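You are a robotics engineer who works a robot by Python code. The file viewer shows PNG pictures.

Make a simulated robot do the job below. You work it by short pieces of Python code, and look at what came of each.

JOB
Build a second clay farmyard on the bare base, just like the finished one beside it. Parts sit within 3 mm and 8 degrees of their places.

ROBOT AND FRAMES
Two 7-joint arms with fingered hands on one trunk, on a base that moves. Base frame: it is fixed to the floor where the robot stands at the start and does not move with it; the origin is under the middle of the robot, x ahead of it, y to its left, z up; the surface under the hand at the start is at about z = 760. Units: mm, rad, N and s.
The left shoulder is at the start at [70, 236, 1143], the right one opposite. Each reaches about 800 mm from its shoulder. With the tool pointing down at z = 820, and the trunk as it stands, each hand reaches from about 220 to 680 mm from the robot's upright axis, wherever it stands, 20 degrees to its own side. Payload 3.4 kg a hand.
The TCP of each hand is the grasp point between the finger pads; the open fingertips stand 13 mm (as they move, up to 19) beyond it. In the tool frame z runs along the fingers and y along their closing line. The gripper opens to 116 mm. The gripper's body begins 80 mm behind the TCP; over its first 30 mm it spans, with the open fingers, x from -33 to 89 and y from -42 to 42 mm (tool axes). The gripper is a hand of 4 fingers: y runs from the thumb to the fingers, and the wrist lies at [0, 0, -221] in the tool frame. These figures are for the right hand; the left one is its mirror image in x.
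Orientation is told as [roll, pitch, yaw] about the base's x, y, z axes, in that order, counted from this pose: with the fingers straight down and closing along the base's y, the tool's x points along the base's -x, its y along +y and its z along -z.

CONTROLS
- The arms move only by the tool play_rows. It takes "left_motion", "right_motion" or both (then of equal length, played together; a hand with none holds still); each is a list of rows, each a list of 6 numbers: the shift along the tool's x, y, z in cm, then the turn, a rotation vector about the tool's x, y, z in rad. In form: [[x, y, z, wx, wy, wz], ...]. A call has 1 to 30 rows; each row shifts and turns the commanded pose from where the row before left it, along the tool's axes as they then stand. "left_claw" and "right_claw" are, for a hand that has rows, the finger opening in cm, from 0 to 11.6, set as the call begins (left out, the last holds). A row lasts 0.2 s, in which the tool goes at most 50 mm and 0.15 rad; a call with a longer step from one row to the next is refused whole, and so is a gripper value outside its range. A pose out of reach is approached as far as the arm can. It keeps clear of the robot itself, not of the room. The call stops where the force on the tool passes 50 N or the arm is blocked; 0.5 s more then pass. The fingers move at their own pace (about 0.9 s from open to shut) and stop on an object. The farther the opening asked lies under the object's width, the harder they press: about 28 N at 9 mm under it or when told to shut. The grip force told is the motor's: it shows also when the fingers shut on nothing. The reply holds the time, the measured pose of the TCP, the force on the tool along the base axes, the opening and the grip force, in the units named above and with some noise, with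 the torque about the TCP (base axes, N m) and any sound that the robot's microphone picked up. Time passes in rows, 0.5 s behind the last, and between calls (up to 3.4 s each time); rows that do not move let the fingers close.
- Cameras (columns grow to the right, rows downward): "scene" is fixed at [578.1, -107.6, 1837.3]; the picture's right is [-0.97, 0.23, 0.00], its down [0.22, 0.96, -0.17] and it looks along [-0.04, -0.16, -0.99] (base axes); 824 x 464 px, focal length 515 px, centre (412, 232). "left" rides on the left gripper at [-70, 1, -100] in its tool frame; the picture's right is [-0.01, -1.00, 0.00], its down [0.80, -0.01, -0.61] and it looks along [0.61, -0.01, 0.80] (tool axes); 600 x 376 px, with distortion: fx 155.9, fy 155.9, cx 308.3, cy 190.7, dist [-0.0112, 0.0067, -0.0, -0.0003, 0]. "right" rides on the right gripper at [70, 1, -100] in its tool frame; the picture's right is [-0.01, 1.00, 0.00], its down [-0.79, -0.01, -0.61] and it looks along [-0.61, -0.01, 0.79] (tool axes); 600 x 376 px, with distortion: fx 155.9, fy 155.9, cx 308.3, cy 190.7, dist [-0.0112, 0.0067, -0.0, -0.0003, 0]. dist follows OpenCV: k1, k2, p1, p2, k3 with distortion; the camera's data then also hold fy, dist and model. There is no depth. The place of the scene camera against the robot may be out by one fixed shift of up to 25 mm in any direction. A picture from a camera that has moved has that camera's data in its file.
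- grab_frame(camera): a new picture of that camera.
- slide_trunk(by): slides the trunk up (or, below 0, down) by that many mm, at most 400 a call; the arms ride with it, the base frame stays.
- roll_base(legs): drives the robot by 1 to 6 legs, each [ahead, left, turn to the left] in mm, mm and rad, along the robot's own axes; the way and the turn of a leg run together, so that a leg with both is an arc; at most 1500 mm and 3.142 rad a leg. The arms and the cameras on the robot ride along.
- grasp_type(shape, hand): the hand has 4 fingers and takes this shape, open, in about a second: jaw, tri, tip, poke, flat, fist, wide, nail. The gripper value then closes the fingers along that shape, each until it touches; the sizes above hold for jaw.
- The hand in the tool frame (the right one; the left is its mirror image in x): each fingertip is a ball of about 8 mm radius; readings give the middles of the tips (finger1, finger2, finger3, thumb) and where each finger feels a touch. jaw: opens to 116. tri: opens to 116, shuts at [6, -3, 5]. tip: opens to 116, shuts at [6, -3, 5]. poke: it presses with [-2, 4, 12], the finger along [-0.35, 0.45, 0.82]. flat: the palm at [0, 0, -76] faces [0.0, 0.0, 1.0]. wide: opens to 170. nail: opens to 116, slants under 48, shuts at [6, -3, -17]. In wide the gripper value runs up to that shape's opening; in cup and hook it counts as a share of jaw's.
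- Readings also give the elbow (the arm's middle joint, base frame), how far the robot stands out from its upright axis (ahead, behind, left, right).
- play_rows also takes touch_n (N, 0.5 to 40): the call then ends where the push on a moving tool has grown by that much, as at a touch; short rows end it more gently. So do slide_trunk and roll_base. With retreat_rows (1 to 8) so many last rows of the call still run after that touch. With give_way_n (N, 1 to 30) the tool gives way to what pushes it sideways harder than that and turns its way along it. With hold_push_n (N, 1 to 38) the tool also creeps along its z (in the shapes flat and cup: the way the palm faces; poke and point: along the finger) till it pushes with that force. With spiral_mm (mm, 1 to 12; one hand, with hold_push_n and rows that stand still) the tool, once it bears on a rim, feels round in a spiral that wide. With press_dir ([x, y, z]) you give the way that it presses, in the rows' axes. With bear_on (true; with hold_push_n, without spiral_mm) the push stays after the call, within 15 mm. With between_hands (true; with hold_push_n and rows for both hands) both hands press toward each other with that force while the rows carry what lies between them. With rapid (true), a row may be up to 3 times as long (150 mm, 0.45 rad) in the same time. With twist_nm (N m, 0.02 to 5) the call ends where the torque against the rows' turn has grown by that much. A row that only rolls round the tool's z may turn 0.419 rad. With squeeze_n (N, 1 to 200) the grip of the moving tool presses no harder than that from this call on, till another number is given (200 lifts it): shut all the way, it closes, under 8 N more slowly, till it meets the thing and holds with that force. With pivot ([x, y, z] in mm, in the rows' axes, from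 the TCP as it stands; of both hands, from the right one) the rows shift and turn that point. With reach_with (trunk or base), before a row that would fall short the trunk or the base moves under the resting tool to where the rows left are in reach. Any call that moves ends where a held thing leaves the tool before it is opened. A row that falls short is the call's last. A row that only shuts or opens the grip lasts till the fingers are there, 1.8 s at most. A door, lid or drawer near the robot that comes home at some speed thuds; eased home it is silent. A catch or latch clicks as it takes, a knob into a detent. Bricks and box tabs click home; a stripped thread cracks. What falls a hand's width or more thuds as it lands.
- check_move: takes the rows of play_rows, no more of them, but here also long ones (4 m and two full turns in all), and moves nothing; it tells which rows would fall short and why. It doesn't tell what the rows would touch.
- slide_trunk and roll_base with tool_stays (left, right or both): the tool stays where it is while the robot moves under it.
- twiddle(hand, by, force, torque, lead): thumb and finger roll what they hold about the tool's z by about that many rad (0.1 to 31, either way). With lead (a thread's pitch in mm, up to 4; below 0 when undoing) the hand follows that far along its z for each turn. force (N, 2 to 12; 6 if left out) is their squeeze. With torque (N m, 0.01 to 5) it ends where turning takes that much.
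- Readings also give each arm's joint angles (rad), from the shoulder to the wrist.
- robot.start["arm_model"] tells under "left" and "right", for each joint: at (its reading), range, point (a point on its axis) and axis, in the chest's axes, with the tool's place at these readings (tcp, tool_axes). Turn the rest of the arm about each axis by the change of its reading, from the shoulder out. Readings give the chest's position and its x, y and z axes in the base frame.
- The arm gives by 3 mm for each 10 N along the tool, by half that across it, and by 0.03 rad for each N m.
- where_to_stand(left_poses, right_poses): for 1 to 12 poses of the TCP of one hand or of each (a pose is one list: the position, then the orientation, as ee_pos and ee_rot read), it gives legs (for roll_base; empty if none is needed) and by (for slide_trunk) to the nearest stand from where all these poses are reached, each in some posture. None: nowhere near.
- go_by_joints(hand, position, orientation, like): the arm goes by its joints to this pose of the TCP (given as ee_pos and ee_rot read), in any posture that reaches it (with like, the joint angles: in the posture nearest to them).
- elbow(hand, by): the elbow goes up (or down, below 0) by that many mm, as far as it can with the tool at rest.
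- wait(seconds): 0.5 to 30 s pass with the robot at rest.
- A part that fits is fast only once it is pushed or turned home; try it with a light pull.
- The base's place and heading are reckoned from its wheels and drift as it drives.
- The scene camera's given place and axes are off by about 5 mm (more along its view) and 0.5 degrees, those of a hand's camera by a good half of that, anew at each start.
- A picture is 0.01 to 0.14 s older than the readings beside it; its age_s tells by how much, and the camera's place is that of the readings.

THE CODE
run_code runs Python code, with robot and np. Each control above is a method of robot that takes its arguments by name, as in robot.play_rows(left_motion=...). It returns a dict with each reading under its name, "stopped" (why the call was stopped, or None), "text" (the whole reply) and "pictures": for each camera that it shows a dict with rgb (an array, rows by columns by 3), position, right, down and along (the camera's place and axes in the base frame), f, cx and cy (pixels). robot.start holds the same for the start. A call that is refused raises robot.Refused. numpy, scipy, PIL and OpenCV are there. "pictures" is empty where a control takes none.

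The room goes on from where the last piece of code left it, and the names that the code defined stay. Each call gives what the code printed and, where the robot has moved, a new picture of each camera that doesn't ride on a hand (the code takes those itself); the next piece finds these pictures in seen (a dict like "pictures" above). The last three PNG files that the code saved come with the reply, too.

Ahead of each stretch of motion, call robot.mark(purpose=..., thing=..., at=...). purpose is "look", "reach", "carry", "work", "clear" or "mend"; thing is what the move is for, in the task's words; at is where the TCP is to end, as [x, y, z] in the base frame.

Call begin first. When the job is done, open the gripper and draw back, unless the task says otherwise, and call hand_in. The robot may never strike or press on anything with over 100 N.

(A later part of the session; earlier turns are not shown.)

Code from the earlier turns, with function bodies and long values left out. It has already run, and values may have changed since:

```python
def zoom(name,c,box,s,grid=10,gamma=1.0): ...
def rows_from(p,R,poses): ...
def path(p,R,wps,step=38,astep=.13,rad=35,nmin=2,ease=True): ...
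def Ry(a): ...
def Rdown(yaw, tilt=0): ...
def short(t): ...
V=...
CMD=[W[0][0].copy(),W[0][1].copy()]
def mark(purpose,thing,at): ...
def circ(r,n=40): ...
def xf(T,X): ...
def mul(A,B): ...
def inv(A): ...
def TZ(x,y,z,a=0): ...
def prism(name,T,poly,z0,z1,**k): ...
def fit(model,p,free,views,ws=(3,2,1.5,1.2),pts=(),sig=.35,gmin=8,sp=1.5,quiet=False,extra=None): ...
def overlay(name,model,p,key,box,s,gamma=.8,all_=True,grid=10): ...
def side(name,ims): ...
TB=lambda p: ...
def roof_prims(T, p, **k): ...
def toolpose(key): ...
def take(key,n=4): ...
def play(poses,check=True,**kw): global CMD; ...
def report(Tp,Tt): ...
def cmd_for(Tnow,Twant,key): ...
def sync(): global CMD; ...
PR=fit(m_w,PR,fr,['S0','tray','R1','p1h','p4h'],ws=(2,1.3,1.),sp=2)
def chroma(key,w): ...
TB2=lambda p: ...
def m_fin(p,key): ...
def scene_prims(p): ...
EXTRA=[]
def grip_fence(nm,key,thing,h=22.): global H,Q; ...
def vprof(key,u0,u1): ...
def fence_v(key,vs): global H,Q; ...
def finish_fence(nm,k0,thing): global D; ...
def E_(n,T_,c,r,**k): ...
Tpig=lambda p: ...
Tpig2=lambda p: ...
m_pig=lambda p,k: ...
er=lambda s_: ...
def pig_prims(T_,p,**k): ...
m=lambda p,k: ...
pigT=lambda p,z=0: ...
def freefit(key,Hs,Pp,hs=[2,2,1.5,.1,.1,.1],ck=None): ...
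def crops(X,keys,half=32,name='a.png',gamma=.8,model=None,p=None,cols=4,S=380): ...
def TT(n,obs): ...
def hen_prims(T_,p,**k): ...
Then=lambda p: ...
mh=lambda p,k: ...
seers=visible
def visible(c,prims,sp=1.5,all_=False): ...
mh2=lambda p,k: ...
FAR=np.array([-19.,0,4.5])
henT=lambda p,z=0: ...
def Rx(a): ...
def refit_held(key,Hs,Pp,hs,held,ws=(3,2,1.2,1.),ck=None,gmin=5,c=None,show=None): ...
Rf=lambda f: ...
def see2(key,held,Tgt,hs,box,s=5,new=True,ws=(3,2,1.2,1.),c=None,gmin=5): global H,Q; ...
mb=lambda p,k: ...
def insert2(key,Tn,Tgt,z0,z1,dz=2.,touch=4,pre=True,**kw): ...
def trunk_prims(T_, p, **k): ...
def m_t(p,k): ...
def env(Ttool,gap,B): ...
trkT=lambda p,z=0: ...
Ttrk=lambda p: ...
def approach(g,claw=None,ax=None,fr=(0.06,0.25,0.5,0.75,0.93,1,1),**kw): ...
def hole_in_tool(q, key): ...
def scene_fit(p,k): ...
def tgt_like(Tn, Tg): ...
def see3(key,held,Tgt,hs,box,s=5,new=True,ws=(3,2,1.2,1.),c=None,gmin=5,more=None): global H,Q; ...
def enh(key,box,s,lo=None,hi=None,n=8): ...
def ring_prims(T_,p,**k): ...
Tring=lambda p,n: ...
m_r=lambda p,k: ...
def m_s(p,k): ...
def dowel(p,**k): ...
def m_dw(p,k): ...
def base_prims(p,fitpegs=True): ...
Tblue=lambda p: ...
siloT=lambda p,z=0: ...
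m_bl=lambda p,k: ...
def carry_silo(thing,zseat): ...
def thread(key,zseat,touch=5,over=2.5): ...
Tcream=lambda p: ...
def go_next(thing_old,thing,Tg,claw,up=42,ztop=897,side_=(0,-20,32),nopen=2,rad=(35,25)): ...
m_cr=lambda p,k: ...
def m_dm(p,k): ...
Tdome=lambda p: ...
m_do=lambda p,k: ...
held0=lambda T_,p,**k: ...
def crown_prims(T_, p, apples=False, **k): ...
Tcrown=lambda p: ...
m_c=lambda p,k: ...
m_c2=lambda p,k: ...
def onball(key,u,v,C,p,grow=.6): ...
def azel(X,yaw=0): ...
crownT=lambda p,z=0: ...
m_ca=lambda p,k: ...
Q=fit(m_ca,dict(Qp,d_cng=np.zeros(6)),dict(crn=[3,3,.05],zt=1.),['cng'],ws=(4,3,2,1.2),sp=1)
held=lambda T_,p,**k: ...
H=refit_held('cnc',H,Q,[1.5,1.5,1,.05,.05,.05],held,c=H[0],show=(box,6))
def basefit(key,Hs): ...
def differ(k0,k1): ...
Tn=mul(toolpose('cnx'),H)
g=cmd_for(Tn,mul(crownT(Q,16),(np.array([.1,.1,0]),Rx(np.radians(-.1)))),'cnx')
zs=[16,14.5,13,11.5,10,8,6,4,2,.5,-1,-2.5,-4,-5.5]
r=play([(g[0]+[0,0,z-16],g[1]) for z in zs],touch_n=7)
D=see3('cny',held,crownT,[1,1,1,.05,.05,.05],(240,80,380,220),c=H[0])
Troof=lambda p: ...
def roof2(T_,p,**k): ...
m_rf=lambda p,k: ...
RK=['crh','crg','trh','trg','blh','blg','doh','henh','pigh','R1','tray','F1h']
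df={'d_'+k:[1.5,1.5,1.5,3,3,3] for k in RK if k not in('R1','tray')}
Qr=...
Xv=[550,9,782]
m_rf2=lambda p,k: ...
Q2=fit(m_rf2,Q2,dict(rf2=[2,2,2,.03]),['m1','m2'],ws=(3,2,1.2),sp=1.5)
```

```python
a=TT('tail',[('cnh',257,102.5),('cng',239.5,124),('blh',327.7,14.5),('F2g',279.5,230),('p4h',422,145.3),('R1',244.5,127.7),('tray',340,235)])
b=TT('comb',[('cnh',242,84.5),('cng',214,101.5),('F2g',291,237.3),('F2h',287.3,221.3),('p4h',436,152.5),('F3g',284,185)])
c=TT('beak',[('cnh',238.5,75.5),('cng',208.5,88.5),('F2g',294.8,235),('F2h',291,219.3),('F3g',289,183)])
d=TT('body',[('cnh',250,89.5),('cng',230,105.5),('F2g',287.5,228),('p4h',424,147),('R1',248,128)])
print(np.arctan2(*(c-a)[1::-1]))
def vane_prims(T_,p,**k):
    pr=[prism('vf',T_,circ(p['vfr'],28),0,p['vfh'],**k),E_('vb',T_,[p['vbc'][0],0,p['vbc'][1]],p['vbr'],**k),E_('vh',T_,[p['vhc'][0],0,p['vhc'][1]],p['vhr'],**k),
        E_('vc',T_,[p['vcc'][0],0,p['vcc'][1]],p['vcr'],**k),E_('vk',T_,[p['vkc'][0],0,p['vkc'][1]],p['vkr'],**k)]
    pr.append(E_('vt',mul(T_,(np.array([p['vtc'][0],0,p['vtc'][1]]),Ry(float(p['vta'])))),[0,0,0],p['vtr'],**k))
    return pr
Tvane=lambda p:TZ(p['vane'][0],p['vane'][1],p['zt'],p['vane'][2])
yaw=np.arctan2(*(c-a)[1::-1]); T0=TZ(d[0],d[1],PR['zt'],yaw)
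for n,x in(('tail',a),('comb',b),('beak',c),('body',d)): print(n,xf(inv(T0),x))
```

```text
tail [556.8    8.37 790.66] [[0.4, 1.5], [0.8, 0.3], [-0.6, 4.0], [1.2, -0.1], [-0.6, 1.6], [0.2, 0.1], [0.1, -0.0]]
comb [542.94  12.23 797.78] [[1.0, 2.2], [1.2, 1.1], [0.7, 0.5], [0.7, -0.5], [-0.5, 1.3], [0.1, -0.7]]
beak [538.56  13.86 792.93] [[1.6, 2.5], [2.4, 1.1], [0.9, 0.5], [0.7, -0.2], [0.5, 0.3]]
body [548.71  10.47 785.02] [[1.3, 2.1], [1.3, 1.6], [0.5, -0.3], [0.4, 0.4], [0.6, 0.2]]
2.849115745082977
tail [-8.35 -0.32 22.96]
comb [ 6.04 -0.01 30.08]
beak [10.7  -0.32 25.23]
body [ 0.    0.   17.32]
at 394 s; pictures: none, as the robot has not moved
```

```python
PR.update(vane=np.array([548.7,10.4,2.85]),vfr=np.array(6.5),vfh=np.array(11.),vbc=np.array([0,17.3]),vbr=np.array([8.5,3.5,6.]),vhc=np.array([6.,25.3]),vhr=np.array([3.7,3.,3.7]),vcc=np.array([6,30.]),vcr=np.array([2.7,1.5,2.2]),vkc=np.array([10.7,25.2]),vkr=np.array([2.2,1.2,1.2]),vtc=np.array([-8.3,22.5]),vta=np.array(-.4),vtr=np.array([3.,2.,5.5]),vn2=np.array([0,0,0,0.]))
ZC=float(58.3+PR['rr']-PR['re']+PR['ch']); print(ZC)
def m_v(p,k):
    if k in('m1','m2'):
        return vane_prims(mul(TB2(p),mul(TZ(0,0,ZC,np.pi/2),TZ(*p['vn2']))),p)+roof_prims(mul(TB2(p),TZ(0,0,58.3)),p)
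    return vane_prims(Tvane(p),p)
VK=['cnh','cng','F2g','F2h','p4h','blh','R1','tray','m1','m2']
df={'d_'+k:[1.5,1.5,1.5,3,3,3] for k in VK if k not in('R1','tray','m1','m2')}
Qv=fit(m_v,dict(PR),dict(vane=[2,2,.1],vn2=[.5,.5,1,.1],**df),VK,ws=(3,2),quiet=True,sp=1)
Qv=fit(m_v,Qv,dict(vane=[2,2,.1],vn2=[.3,.3,.5,.1],vfr=1,vfh=2,vbc=[1,2],vbr=[1,1,1],vhc=[1,1],vhr=[.7,.7,.7],vcc=[1,1],vcr=[.7,.5,.7],vkc=[1,1],vkr=[.5,.3,.3],vtc=[1,1],vta=.3,vtr=[1,.5,1],**df),VK,ws=(2.5,2,1.5,1.2),sp=1,quiet=True)
VN=['vane','vn2','vfr','vfh','vbc','vbr','vhc','vhr','vcc','vcr','vkc','vkr','vtc','vta','vtr']
print({k:np.round(Qv[k],2).tolist() for k in VN})
crops([549,10,784],['cnh','cng','F2g','p4h'],20,model=m_v,p=Qv)
crops(xf(TB2(PR),[0,0,122]),['m1','m2'],22,name='b.png',S=600,model=m_v,p=Qv)
```

```text
107.67712538555242
{'vane': [548.3, 10.95, 2.88], 'vn2': [-0.27, -0.09, 1.65, -0.01], 'vfr': 6.84, 'vfh': 9.38, 'vbc': [-0.12, 16.41], 'vbr': [7.87, 3.49, 6.4], 'vhc': [6.03, 24.52], 'vhr': [3.51, 2.78, 4.19], 'vcc': [5.96, 28.92], 'vcr': [2.35, 0.94, 1.73], 'vkc': [10.78, 24.16], 'vkr': [1.6, 1.02, 1.09], 'vtc': [-8.32, 21.6], 'vta': -0.4, 'vtr': [2.92, 1.96, 5.36]}
at 394 s; pictures: a.png, b.png
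```

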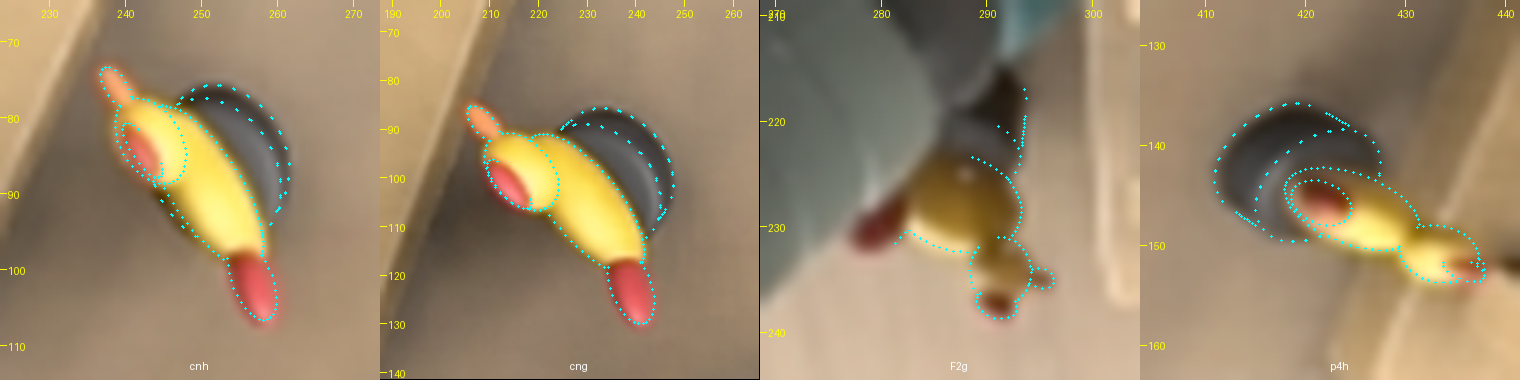

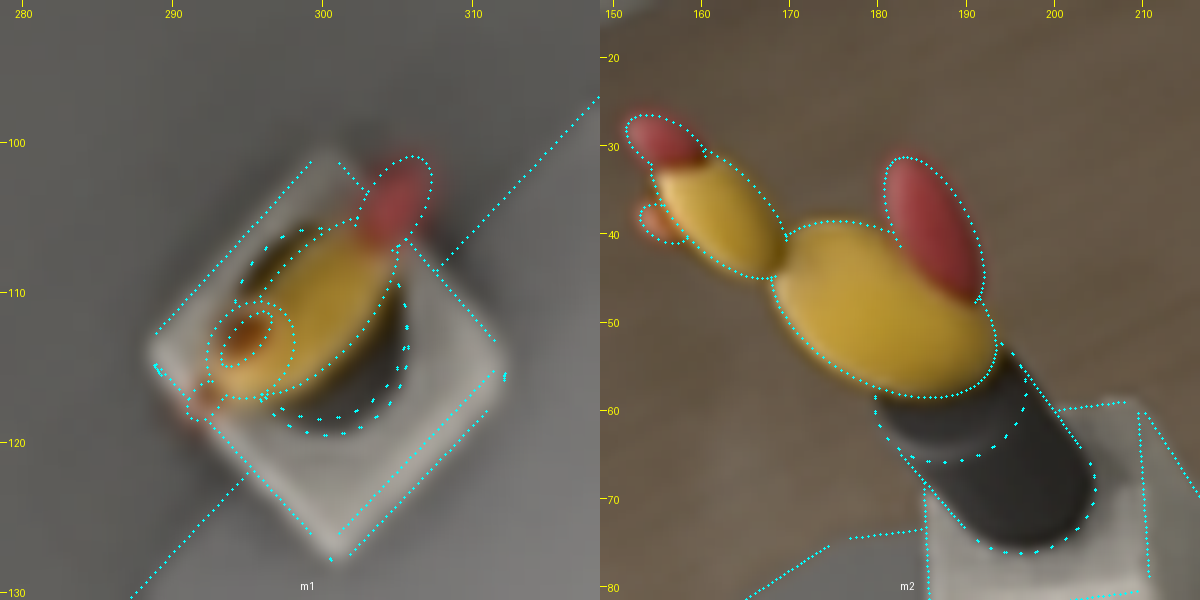

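```python
for k in VN: PR[k]=np.array(Qv[k])
p0=CMD[0].copy(); R0=CMD[1].copy()
mark('clear','tree crown',np.r_[p0[:2],888])
r=play([(p0,R0)]*3+[(p0+[0,0,z],R0) for z in(4,16,34,50)],right_claw=5.4)
Rp=Rdown(-1.416)
Xp=xf(henT(PR),[-1.5,0,41.4]); Tp=(Xp-Rp@np.array([-19,0,4.8]),Rp)
gp=(Tp[0]+[0.5,1.,11.5],Rp); print(gp[0])
mark('reach','hen',Tp[0])
poses=path(CMD[0],CMD[1],[(np.r_[gp[0][:2],888],gp[1]),gp],40,.13,[24]); print([p[0].round().tolist() for p in poses])
play(poses+[poses[-1]],right_claw=0)
H=(np.array([-19,-1.2,4.8]),np.diag([-1.,1,-1]))
D=see3('hnp',held0,lambda p:mul(henT(p),TZ(-1.5,0,41.4)),None,(230,100,390,260))
overlay('b.png',see3.sf,Q,'hnp',(100,0,520,280),3,gamma=.7)
```

```text
t 396.1 pos [809.8, -614.9, 883.7] F [-0.5, 0.4, 0.2] T [0.0, 0.05, 0.0] gap 54.4 grip 0.1 q [2.21 1.7  0.95 0.97 1.7  1.35 2.  ]  
[ 680.13 -448.63  831.  ]
[[799.0, -600.0, 885.0], [777.0, -572.0, 885.0], [756.0, -545.0, 886.0], [735.0, -518.0, 886.0], [713.0, -491.0, 887.0], [692.0, -464.0, 887.0], [680.0, -449.0, 864.0], [680.0, -449.0, 841.0], [680.0, -449.0, 831.0]]
t 398.6 pos [678.4, -450.7, 830.3] F [-0.4, 0.0, -0.5] T [-0.03, 0.01, 0.02] gap 0.1 grip 8.0 q [2.34 1.07 1.42 1.84 1.34 0.96 1.76]  
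hnp tool-cmd [-1.75 -2.75 -2.55] [-4.63 -3.23  9.36] tips [[19.0, 8.9, 5.6], [-18.8, 4.9, 4.0], [-18.2, -6.2, 4.2], [17.3, -3.8, 3.4]] None
   B [769.357, -448.374, 772.475, 0.152] +- [0.0274, 0.0152, 0.0341, 0.0002]
   {'hnp': (1266, 0.43)}
part in target frame: pos [ 1.72 -3.35  9.87] rot deg [ 0.14 -0.29  0.69]
at 399 s; pictures: scene, a.png, b.png
```

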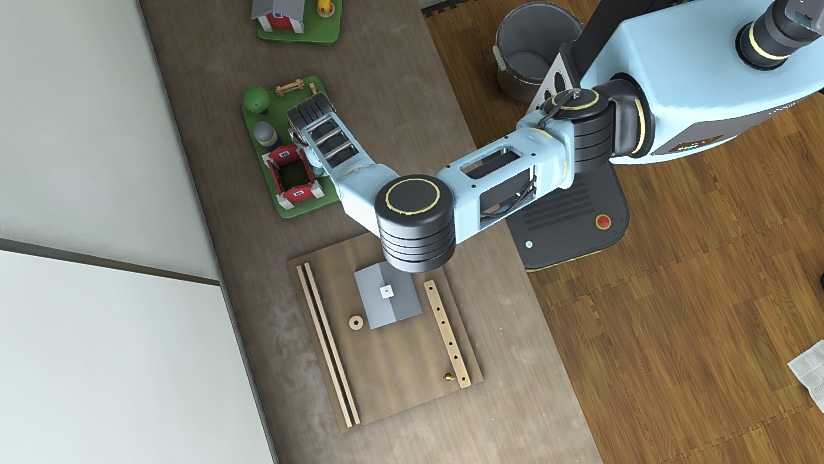

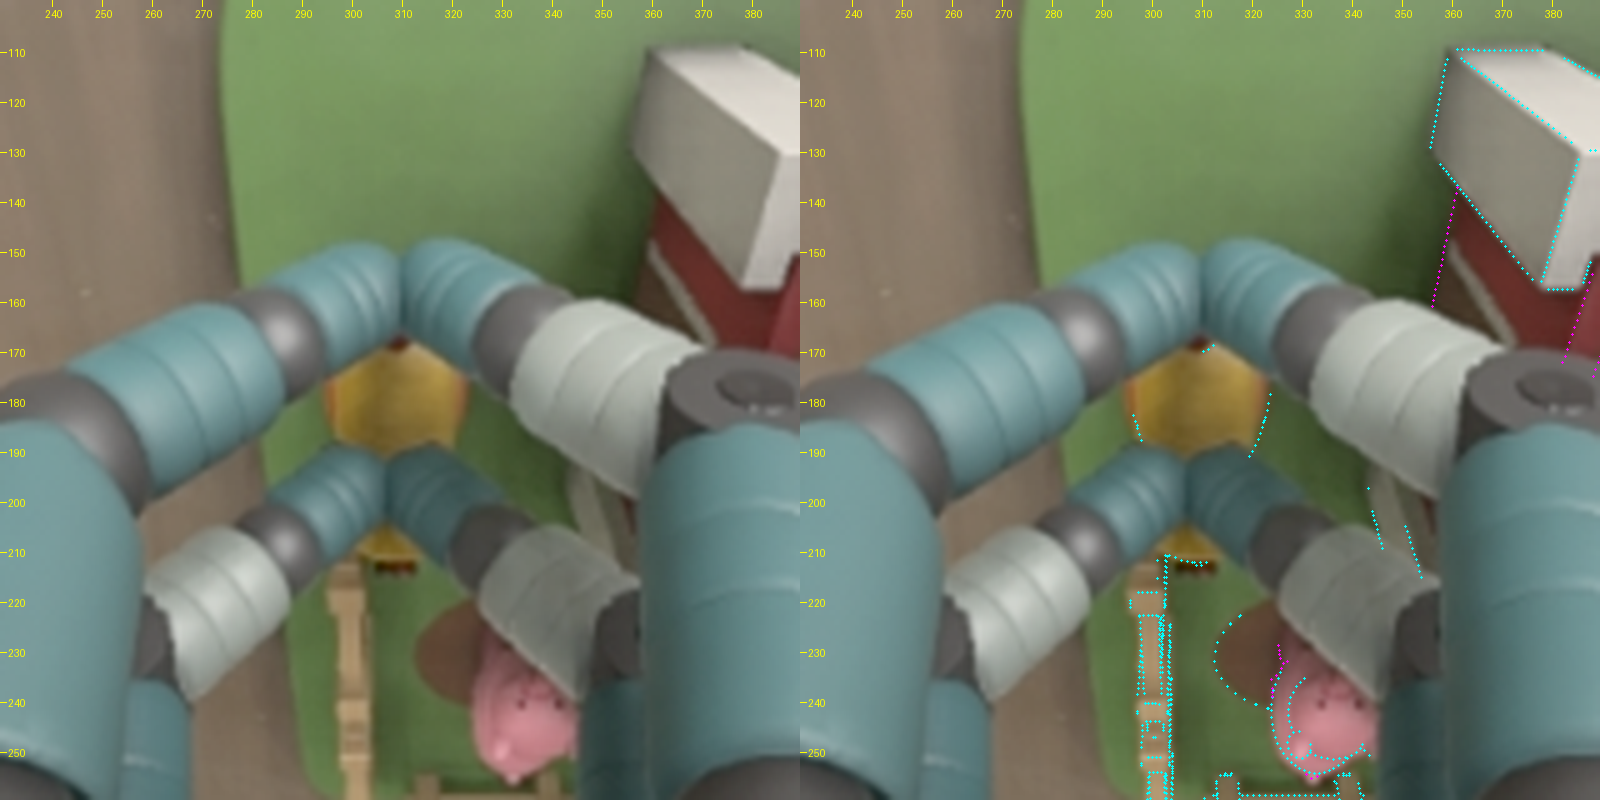

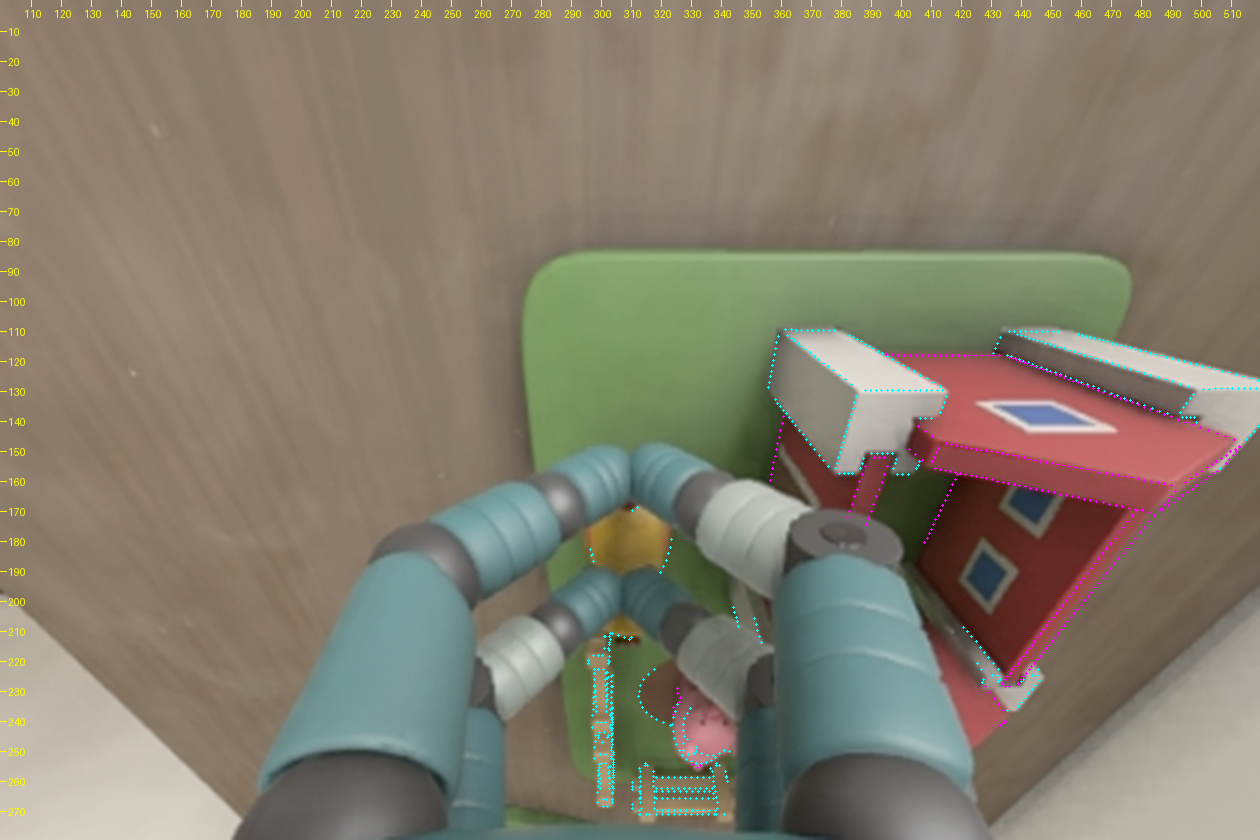

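```python
p1=CMD[0]+henT(Q)[1]@np.array([-1.7,2.2,0]); R1_=CMD[1].copy()
mark('work','hen',p1-[0,0,11])
r=play([(p1-[0,0,d],R1_) for d in(2,5,7.5,9,10.5,12,13.5,15,16.5,18)],touch_n=6)
if r['stopped']: sync()
D=see3('hnq',held0,lambda p:mul(henT(p),TZ(-1.5,0,41.4)),None,(230,100,390,260))
```

```text
t 401.1 pos [681.4, -448.0, 818.0] F [-0.8, -0.1, 2.7] T [-0.05, 0.0, 0.0] gap 0.1 grip 7.9 q [2.34 1.09 1.46 1.82 1.34 0.93 1.77] STOPPED stopped in row 10 (right hand): the force on the tool changed by as much as was asked; the commanded pose now lies on the row's line, as far along as the tool got {'stopped in row 10 (right hand)': "the force on the tool changed by as much as was asked; the commanded pose now lies on the row's line, as far along as the tool got"}
   sync [-1.01 -0.29  5.08]
hnq tool-cmd [-2.08 -2.29 -1.44] [-5.81 -2.86  9.55] tips [[19.0, 8.9, 5.6], [-19.6, 5.5, 4.7], [-18.8, -6.0, 3.6], [17.3, -3.8, 3.4]] None
   B [767.675, -448.978, 772.558, 0.153] +- [0.0256, 0.0137, 0.029, 0.0002]
   {'hnq': (1264, 0.44)}
part in target frame: pos [-0.75 -0.69 -2.01] rot deg [ 0.11 -0.35  0.66]
at 401 s; pictures: scene, a.png
```

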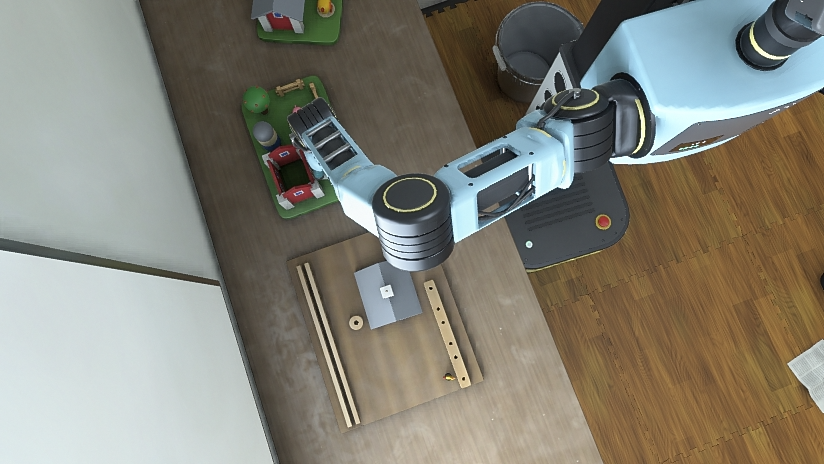

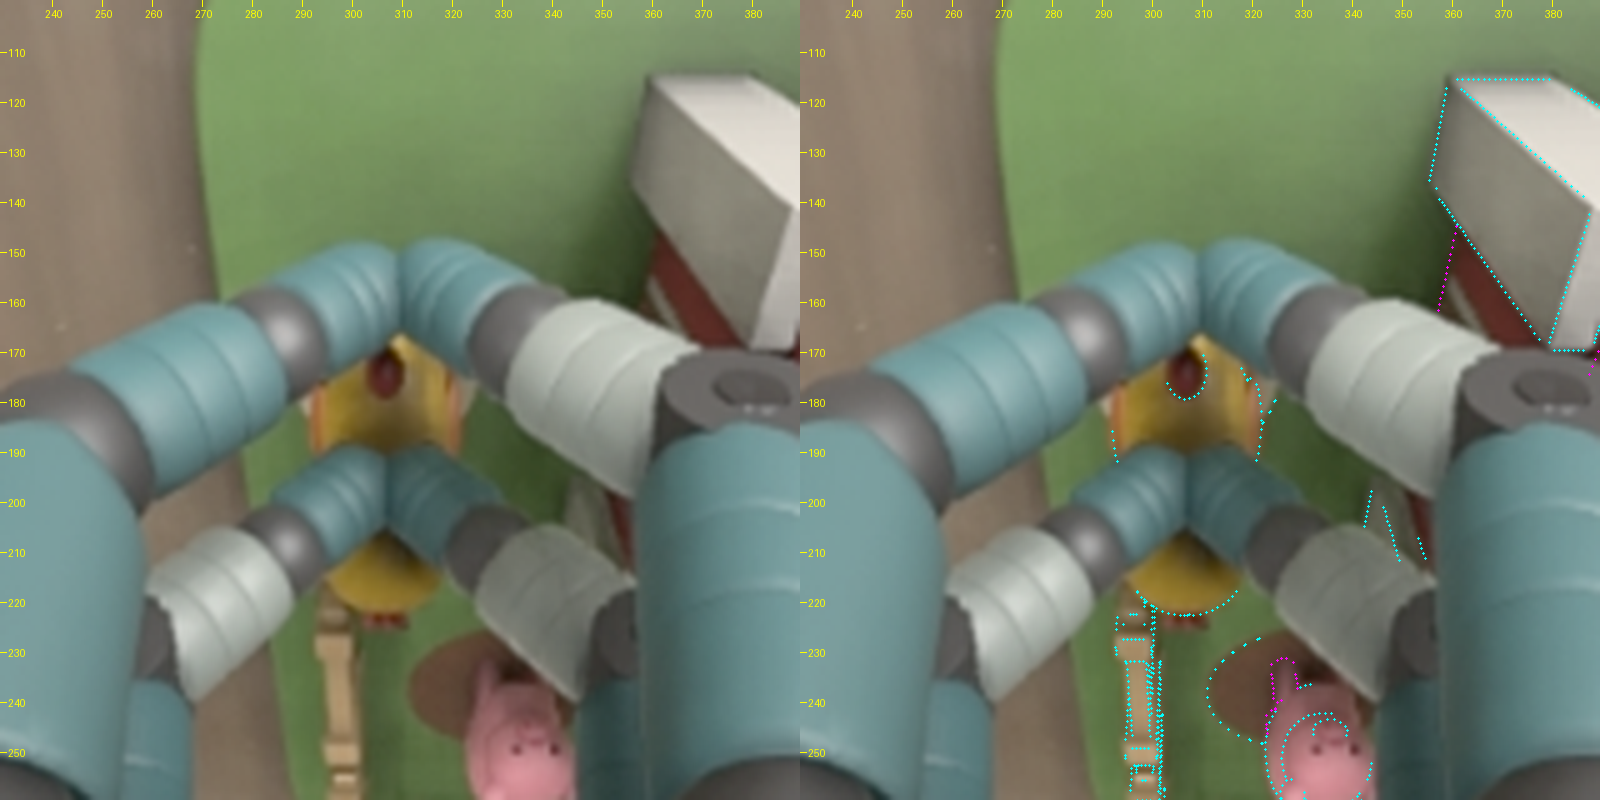

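```python
hR=float(PR['rr']-PR['re'])
Rr=Rdown(-np.pi/2); Groof=(np.array([0,0,hR+9.3])-Rr@FAR,Rr)
roofT=lambda p,z=0:mul(TB(p),TZ(0,0,58.3+z))
Tg=mul(Troof(PR),Groof); Tt=mul(roofT(PR),Groof); print(Tg[0],Tt[0])
hov=(Tg[0]+[0,0,40],Tg[1]); p0=CMD[0].copy(); R0=CMD[1].copy()
wps=[(np.r_[p0[:2]+[-6,0],880],R0),(hov[0]+[4,-25,24],Tg[1]),hov]
chain=wps+[Tg,(Tg[0]+[0,0,110],Tg[1]),(Tt[0]+[0,0,50],Tt[1]),Tt]
t=short(robot.check_move(right_motion=rows_from(p0,R0,chain))['text']); print(t); assert 'every row is in reach' in t
mark('clear','hen',p0+[0,0,40])
play([(p0+[-z/10,0,z],R0) for z in(7,22,40)])
mark('reach','barn roof',Tg[0])
poses=path(CMD[0],CMD[1],wps,42,.13,[20,22]); print([p[0].round().tolist() for p in poses])
play(poses+[poses[-1]],right_claw=3.4)
take('rfh')
Q=fit(m_rf,dict(PR),dict(roof=[4,4,.03],zt=1.5),['rfh'],ws=(5,3,2,1.2),sp=1.5)
box=(220,70,400,250)
side('a.png',[zoom(None,V['rfh'],box,4),overlay(None,m_rf,Q,'rfh',box,4)])
```

```text
[ 629.2  -156.91  819.88] [ 765.57 -429.63  879.35]
every row is in reach
t 402.2 pos [678.3, -446.6, 857.9] F [0.5, -0.5, -0.3] T [0.01, -0.02, 0.01] gap 0.1 grip 7.7 q [2.32 1.   1.38 1.88 1.31 1.02 1.78]  
[[675.0, -445.0, 876.0], [669.0, -409.0, 881.0], [663.0, -371.0, 881.0], [657.0, -334.0, 882.0], [651.0, -297.0, 882.0], [645.0, -259.0, 883.0], [640.0, -222.0, 883.0], [634.0, -185.0, 881.0], [631.0, -165.0, 868.0], [629.0, -157.0, 860.0]]
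t 404.8 pos [627.0, -159.0, 856.7] F [-0.2, 0.3, -0.1] T [-0.02, -0.02, 0.0] gap 33.5 grip 0.1 q [2.06 0.25 1.96 2.03 1.3  0.93 2.59]  
rfh tool-cmd [-3.93 -1.23 -2.76] [-3.07 -0.17  9.05] tips [[18.9, 24.9, 5.1], [-19.8, 24.6, 5.0], [-19.5, -24.6, 5.4], [18.1, -25.0, 5.3]] None
   roof [630.255, -174.263, 0.093] +- [0.0372, 0.047, 0.0008]
   zt 768.712 +- 0.12
   {'rfh': (357, 0.41)}
at 405 s; pictures: scene, a.png
```

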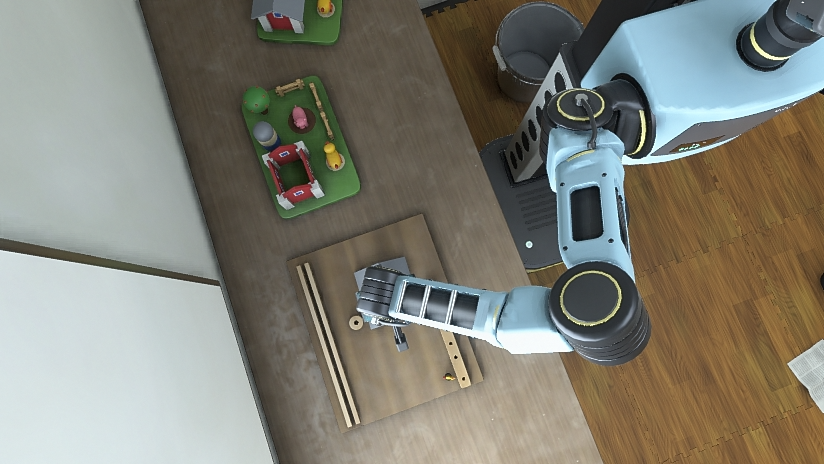

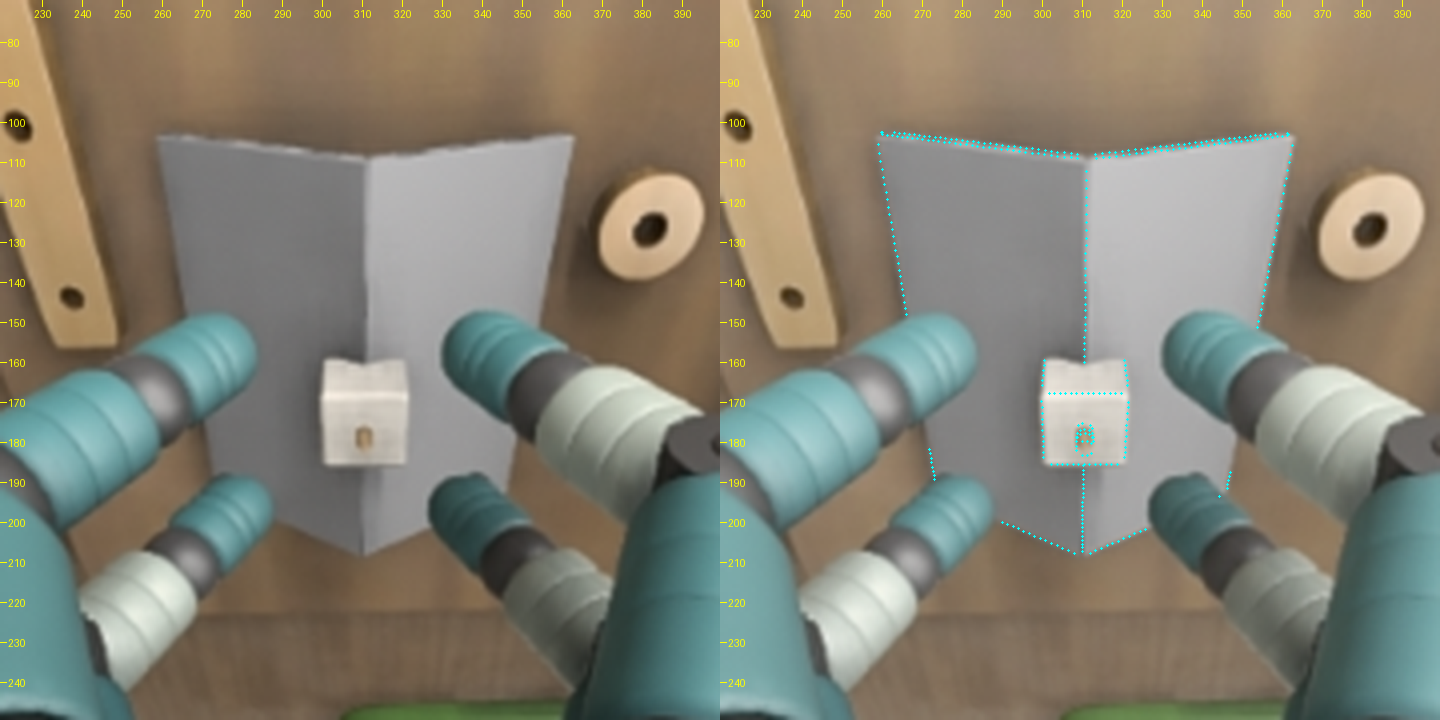

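```python
Qp=dict(Q)
g=cmd_for(toolpose('rfh'),mul(Troof(Qp),Groof),'rfh'); print(g[0],CMD[0])
mark('reach','barn roof',g[0])
approach(g,ax=[0,0,-1])
take('rfg')
Q=fit(m_rf,dict(Qp,d_rfg=np.zeros(6)),dict(roof=[4,4,.03],zt=1.5),['rfg'],ws=(4,3,2,1.2),sp=1.5)
box=(220,90,400,270)
side('a.png',[zoom(None,V['rfg'],box,4),overlay(None,m_rf,Q,'rfg',box,4)])
D=report(toolpose('rfg'),mul(Troof(Q),Groof))
```

```text
[ 632.43 -154.16  823.65] [ 629.2  -156.91  859.88]
t 406.5 pos [631.3, -153.8, 821.6] F [1.3, 0.7, -0.1] T [-0.03, 0.0, 0.01] gap 33.5 grip 0.0 q [2.   0.32 2.04 1.97 1.36 0.88 2.58]  
rfg tool-cmd [-2.55 -1.2  -2.22] [-7.81  0.08 10.13] tips [[18.9, 24.9, 5.1], [-19.8, 24.6, 5.0], [-19.5, -24.6, 5.4], [18.1, -25.0, 5.3]] None
   roof [630.134, -175.765, 0.092] +- [0.0317, 0.0404, 0.0007]
   zt 768.231 +- 0.08
   {'rfg': (384, 0.31)}
part in target frame: pos [ 1.35  1.62 -1.02] rot deg [ 0.04 -0.27 -0.14]
at 406 s; pictures: scene, a.png
```

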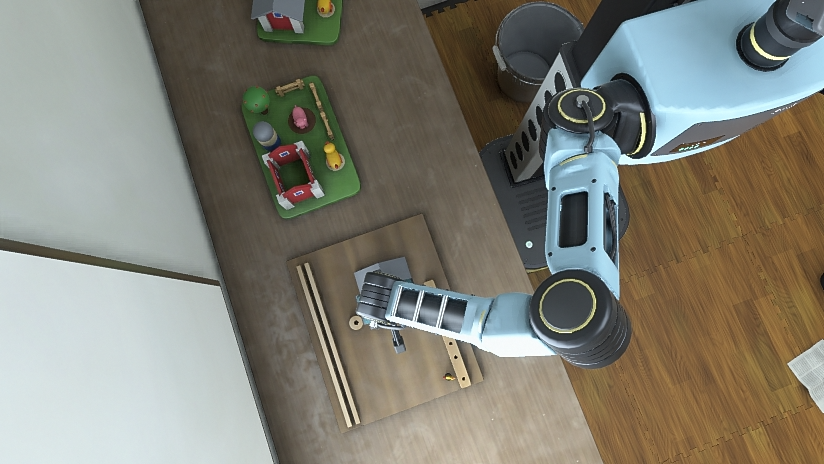

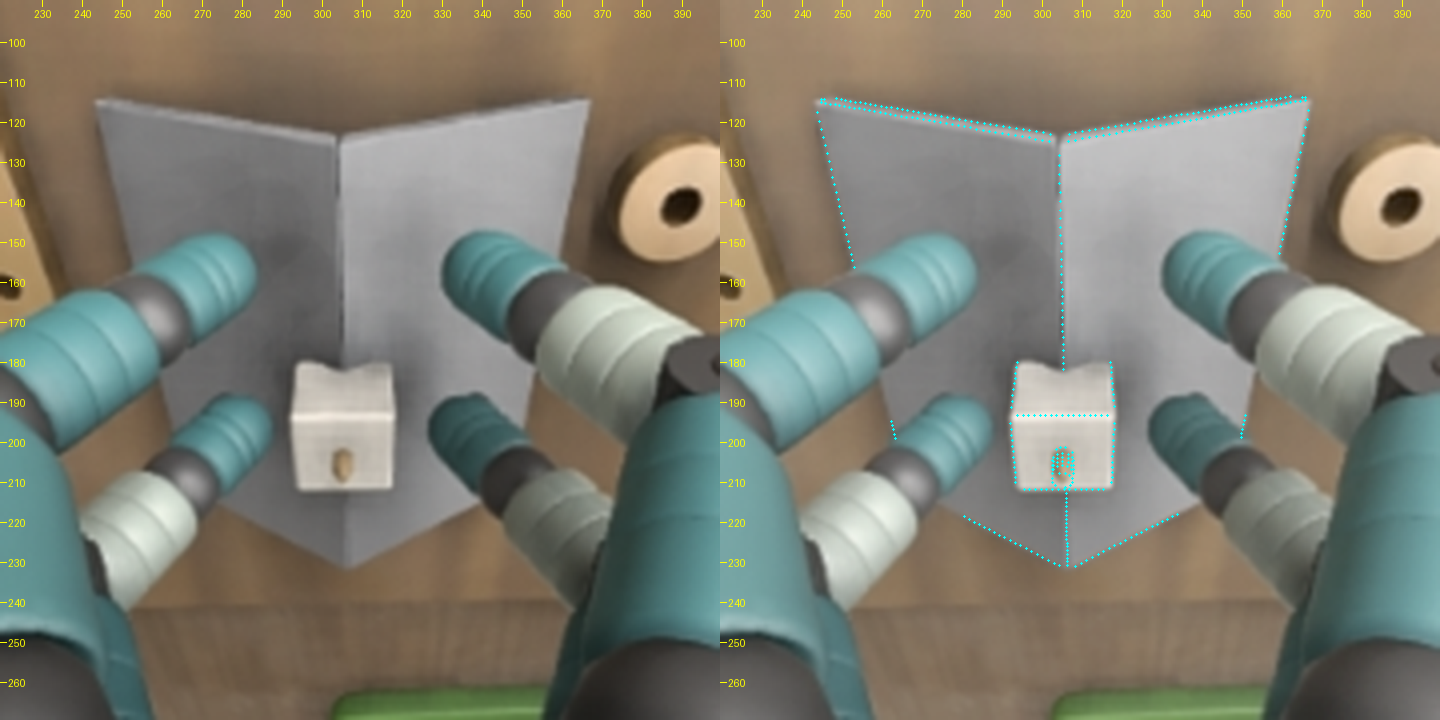

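```python
g=(CMD[0]+CMD[1]@np.array([-1.2,-1.4,1.0]),CMD[1].copy())
r=play([g]*6,check=False,right_claw=0,squeeze_n=12)
take('rfc')
held=lambda T_,p,**k:roof_prims(T_,p,**k)
H=mul(inv(toolpose('rfc')),Troof(Q))
H=refit_held('rfc',H,Q,[2,2,2,.05,.05,.05],held,c=FAR,show=(box,4))
print('pinch point of the roof in the tool',xf(H,[0,0,hR+9.3])); D=report(mul(toolpose('rfc'),H),Troof(Q))
```

```text
t 408.2 pos [629.7, -155.8, 820.8] F [0.17, 0.17, 0.17] T [0.03, 0.0, 0.01] gap 3.5 grip 12.4 q [2.   0.32 2.05 1.98 1.37 0.87 2.57]  
rfc tool-cmd [-1.34 -1.01 -2.67] [-7.01 -0.25  9.85] tips [[19.1, 6.3, 4.7], [-19.2, 15.6, 5.1], [-19.1, -16.8, 4.8], [18.1, -5.9, 3.7]] [None, [-19.1, 11.2, 5.3], [-18.7, -10.7, 4.9], None]
   hh [-0.007, 1.153, 0.488, 0.004, 0.002, -0.001] +- [0.03, 0.04, 0.06, 0.0, 0.0, 0.0]
   {'rfc': (623, 0.32)}
pinch point of the roof in the tool [-19.23  -0.32   4.63]
part in target frame: pos [ 0.97  0.09 -0.48] rot deg [0.14 0.24 0.06]
at 408 s; pictures: scene, a.png
```

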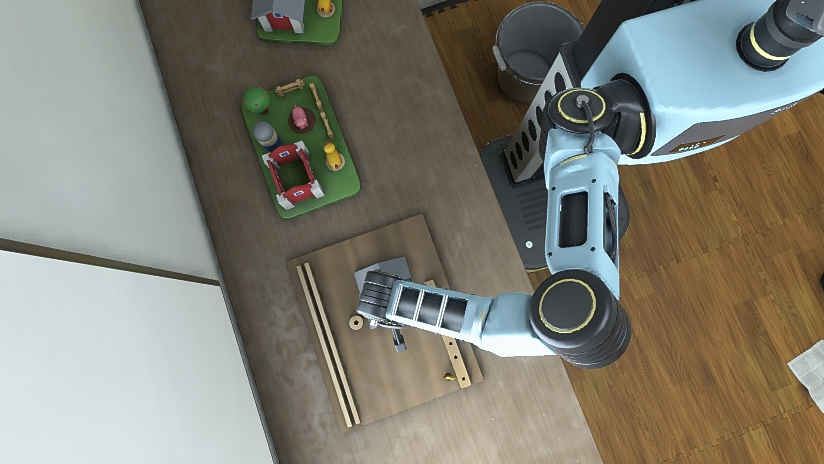

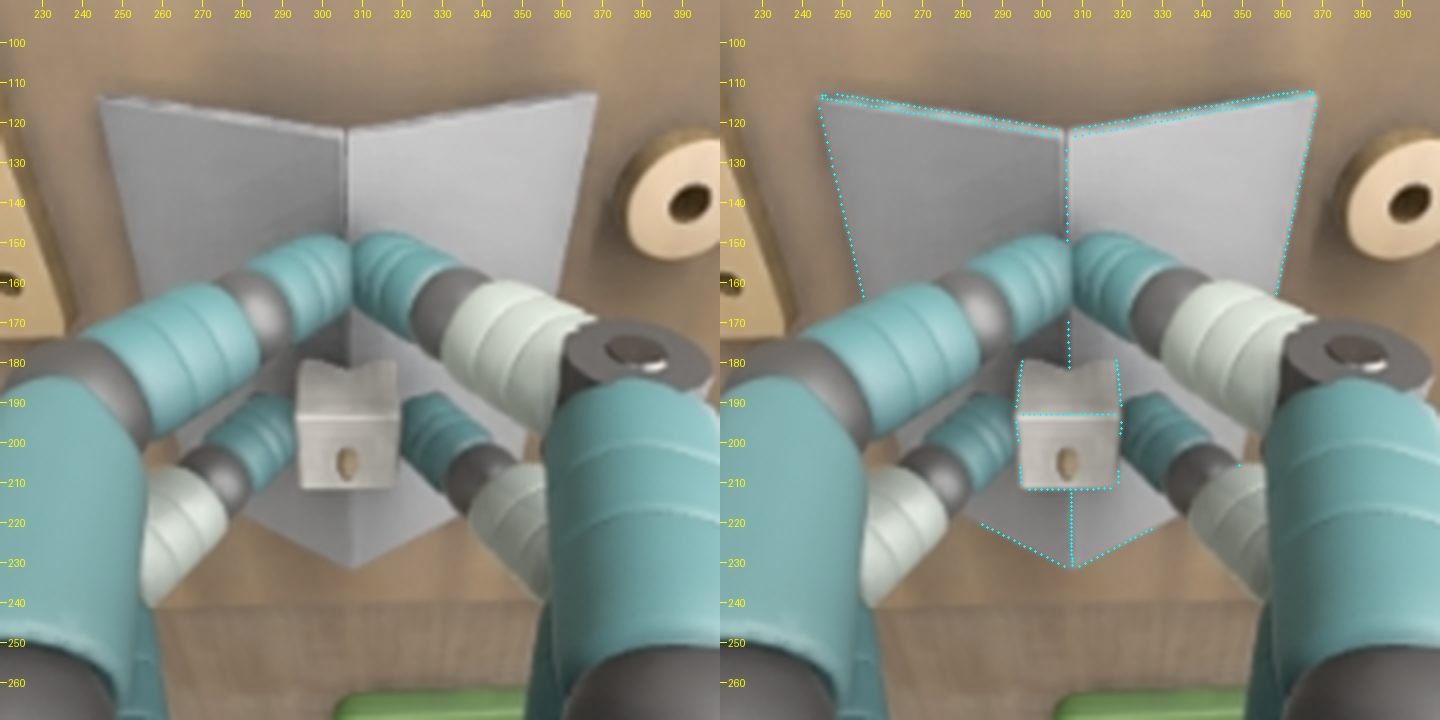

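```python
Tt=mul(roofT(PR,34),inv(H)); gT=(Tt[0]+[.5,1.,1.5],Tt[1])
p0=CMD[0].copy(); R0=CMD[1].copy()
wps=[(np.r_[p0[:2]+[12,-24],930],R0),(np.r_[gT[0][:2],934],gT[1]),gT]
poses=path(p0,R0,wps,30,.13,[55,12]); print([p[0].round().tolist() for p in poses])
mark('carry','barn roof',mul(roofT(PR),inv(H))[0])
play(poses+[poses[-1]])
D=see3('rfa',held,roofT,[1,1,1,.05,.08,.05],(200,60,420,280),s=3.5,c=FAR,ws=(5,3,2,1.2,1.)); print(xf(H,[0,0,hR+9.3]))
overlay('b.png',see3.sf,Q,'rfa',(100,0,520,280),3,gamma=.7)
```

```text
[[633.0, -159.0, 837.0], [636.0, -165.0, 865.0], [640.0, -172.0, 892.0], [647.0, -187.0, 916.0], [658.0, -210.0, 928.0], [671.0, -236.0, 931.0], [684.0, -262.0, 931.0], [697.0, -288.0, 932.0], [710.0, -314.0, 932.0], [723.0, -340.0, 933.0], [735.0, -366.0, 933.0], [748.0, -392.0, 933.0], [761.0, -418.0, 934.0], [766.0, -428.0, 924.0], [766.0, -428.0, 915.0]]
t 411.8 pos [767.3, -428.7, 913.9] F [0.1, 0.3, -1.1] T [0.06, 0.02, 0.04] gap 5.0 grip 12.4 q [2.37 1.04 1.26 1.49 1.14 1.21 2.11]  
rfa tool-cmd [-0.44 -0.85 -0.73] [-2.54 -0.53  3.12] tips [[19.1, 6.3, 4.7], [-19.0, 16.4, 4.0], [-18.8, -17.1, 4.2], [17.5, -4.3, 2.7]] [None, [-18.9, 10.5, 3.5], [-18.8, -10.6, 4.0], None]
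   B [766.697, -449.531, 772.895, 0.153] +- [0.05, 0.05, 0.12, 0.0]
   {'rfa': (323, 0.25)}
   hh [-0.179, -0.262, -0.026, -0.003, 0.009, 0.004] +- [0.03, 0.04, 0.06, 0.0, 0.0, 0.0]
   {'rfa': (639, 0.45)}
part in target frame: pos [ 1.95  1.06 35.25] rot deg [ 0.35 -0.16  0.03]
[-19.4   -0.58   4.61]
at 412 s; pictures: scene, a.png, b.png
```

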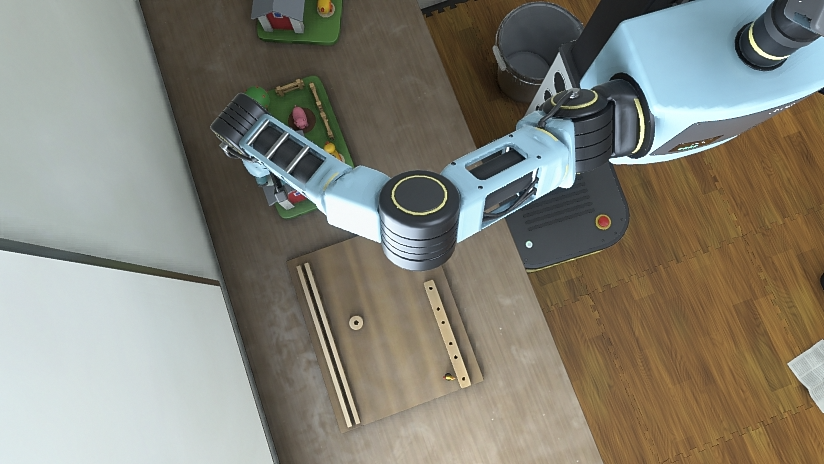

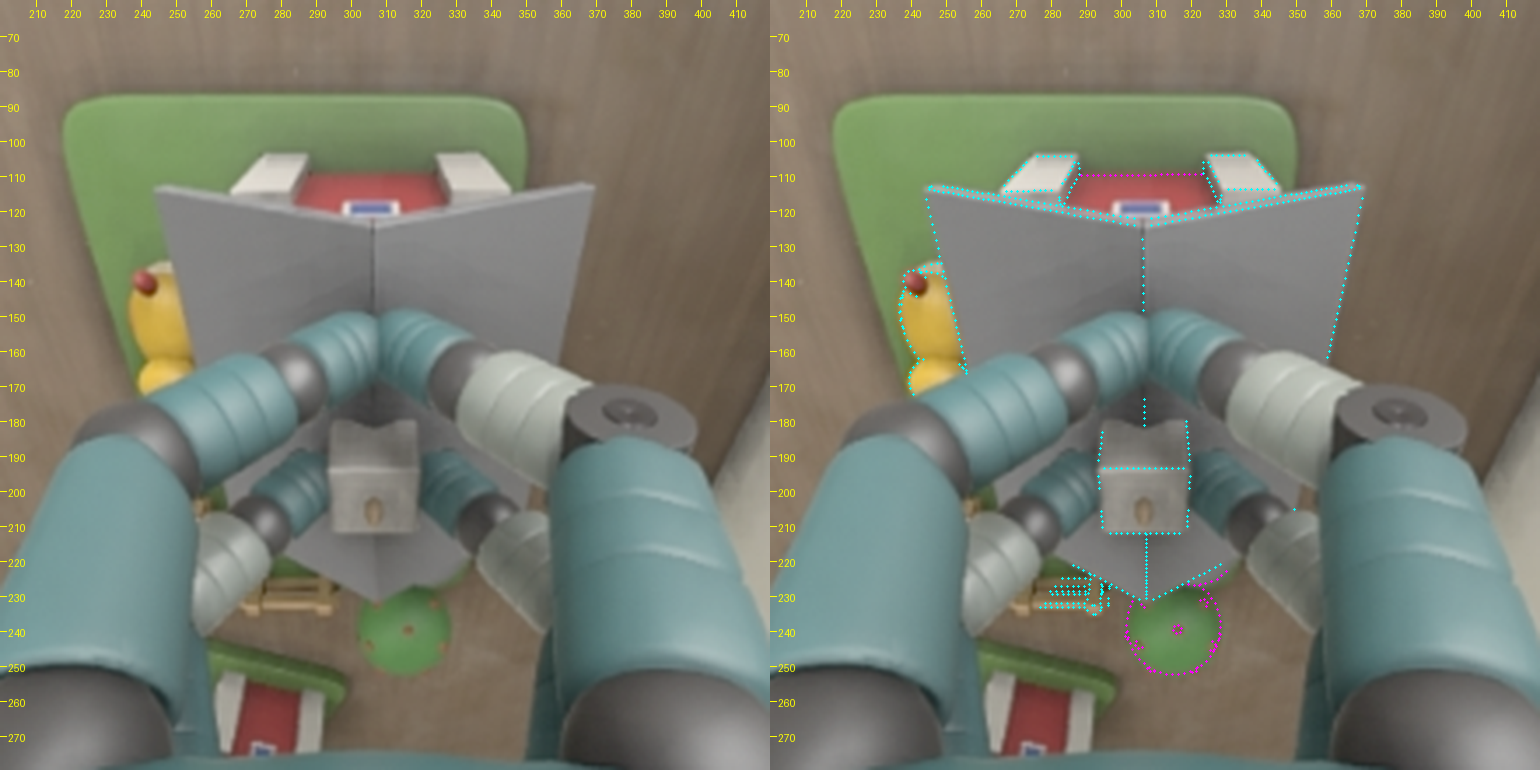

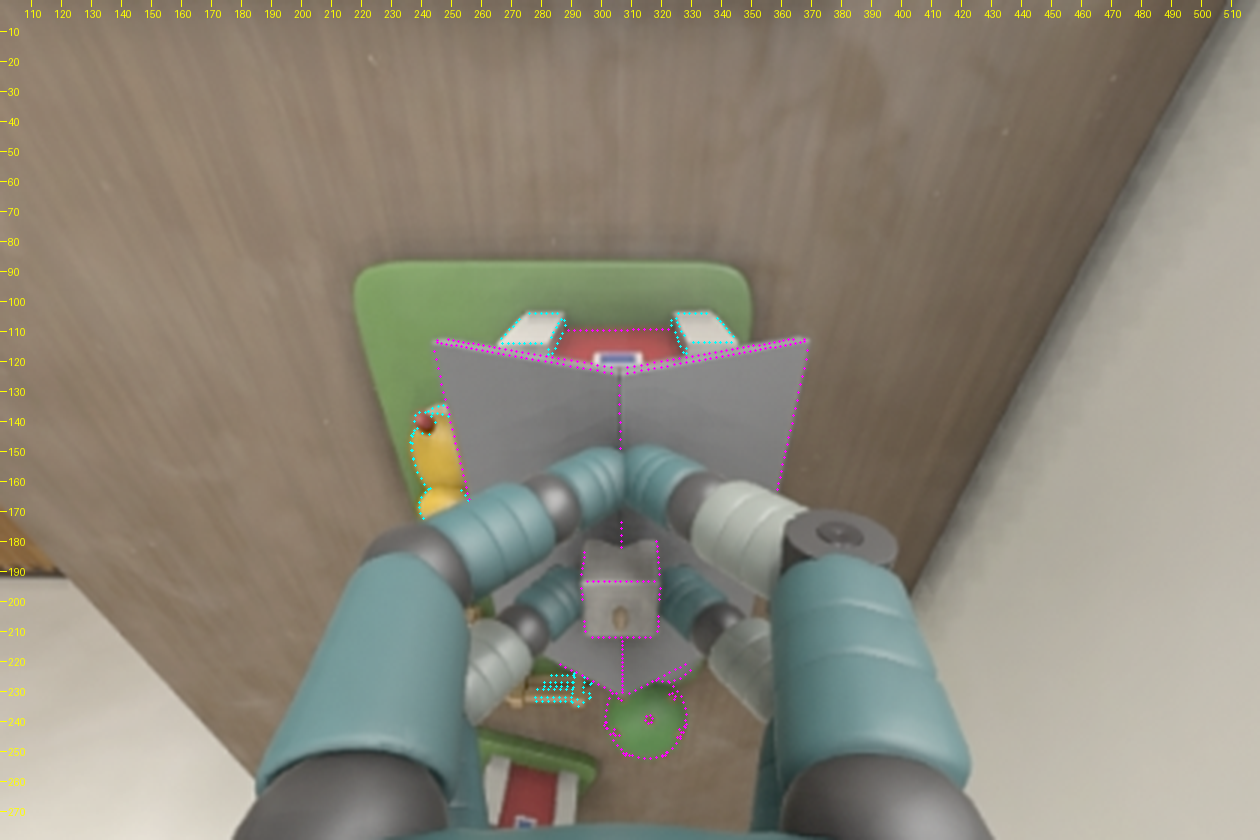

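```python
Tn=mul(toolpose('rfa'),H); g=cmd_for(Tn,roofT(Q,32),'rfa')
zs=[32,28,23,18,13,9,6,4.5,4.5]
r=play([(g[0]+[0,0,z-32],g[1]) for z in zs],touch_n=3)
if r['stopped']: CMD[1]=g[1].copy(); sync()
D=see3('rfb',held,roofT,[1,1,1,.05,.08,.05],(200,60,420,280),s=3.5,c=FAR,ws=(3,2,1.2,1.)); print(xf(H,[0,0,hR+9.3]))
```

```text
t 413.7 pos [765.9, -428.6, 883.4] F [-0.1, 0.1, -0.5] T [0.02, -0.01, -0.02] gap 5.0 grip 12.1 q [2.39 1.07 1.32 1.5  1.12 1.11 2.11]  
rfb tool-cmd [-1.11 -0.57 -0.59] [-5.89  0.51  5.61] tips [[19.1, 6.3, 4.7], [-19.0, 16.4, 4.0], [-18.8, -17.1, 4.2], [17.5, -4.3, 2.7]] [None, [-18.9, 11.2, 4.4], [-19.3, -11.1, 4.5], None]
   B [767.149, -448.817, 773.454, 0.155] +- [0.05, 0.06, 0.1, 0.0]
   {'rfb': (394, 0.4)}
   hh [-0.024, 0.107, -0.019, 0.001, 0.003, 0.0] +- [0.03, 0.04, 0.06, 0.0, 0.0, 0.0]
   {'rfb': (653, 0.46)}
part in target frame: pos [-1.15 -0.3   4.16] rot deg [-0.01  0.17  0.04]
[-19.43  -0.47   4.59]
at 414 s; pictures: scene, a.png
```

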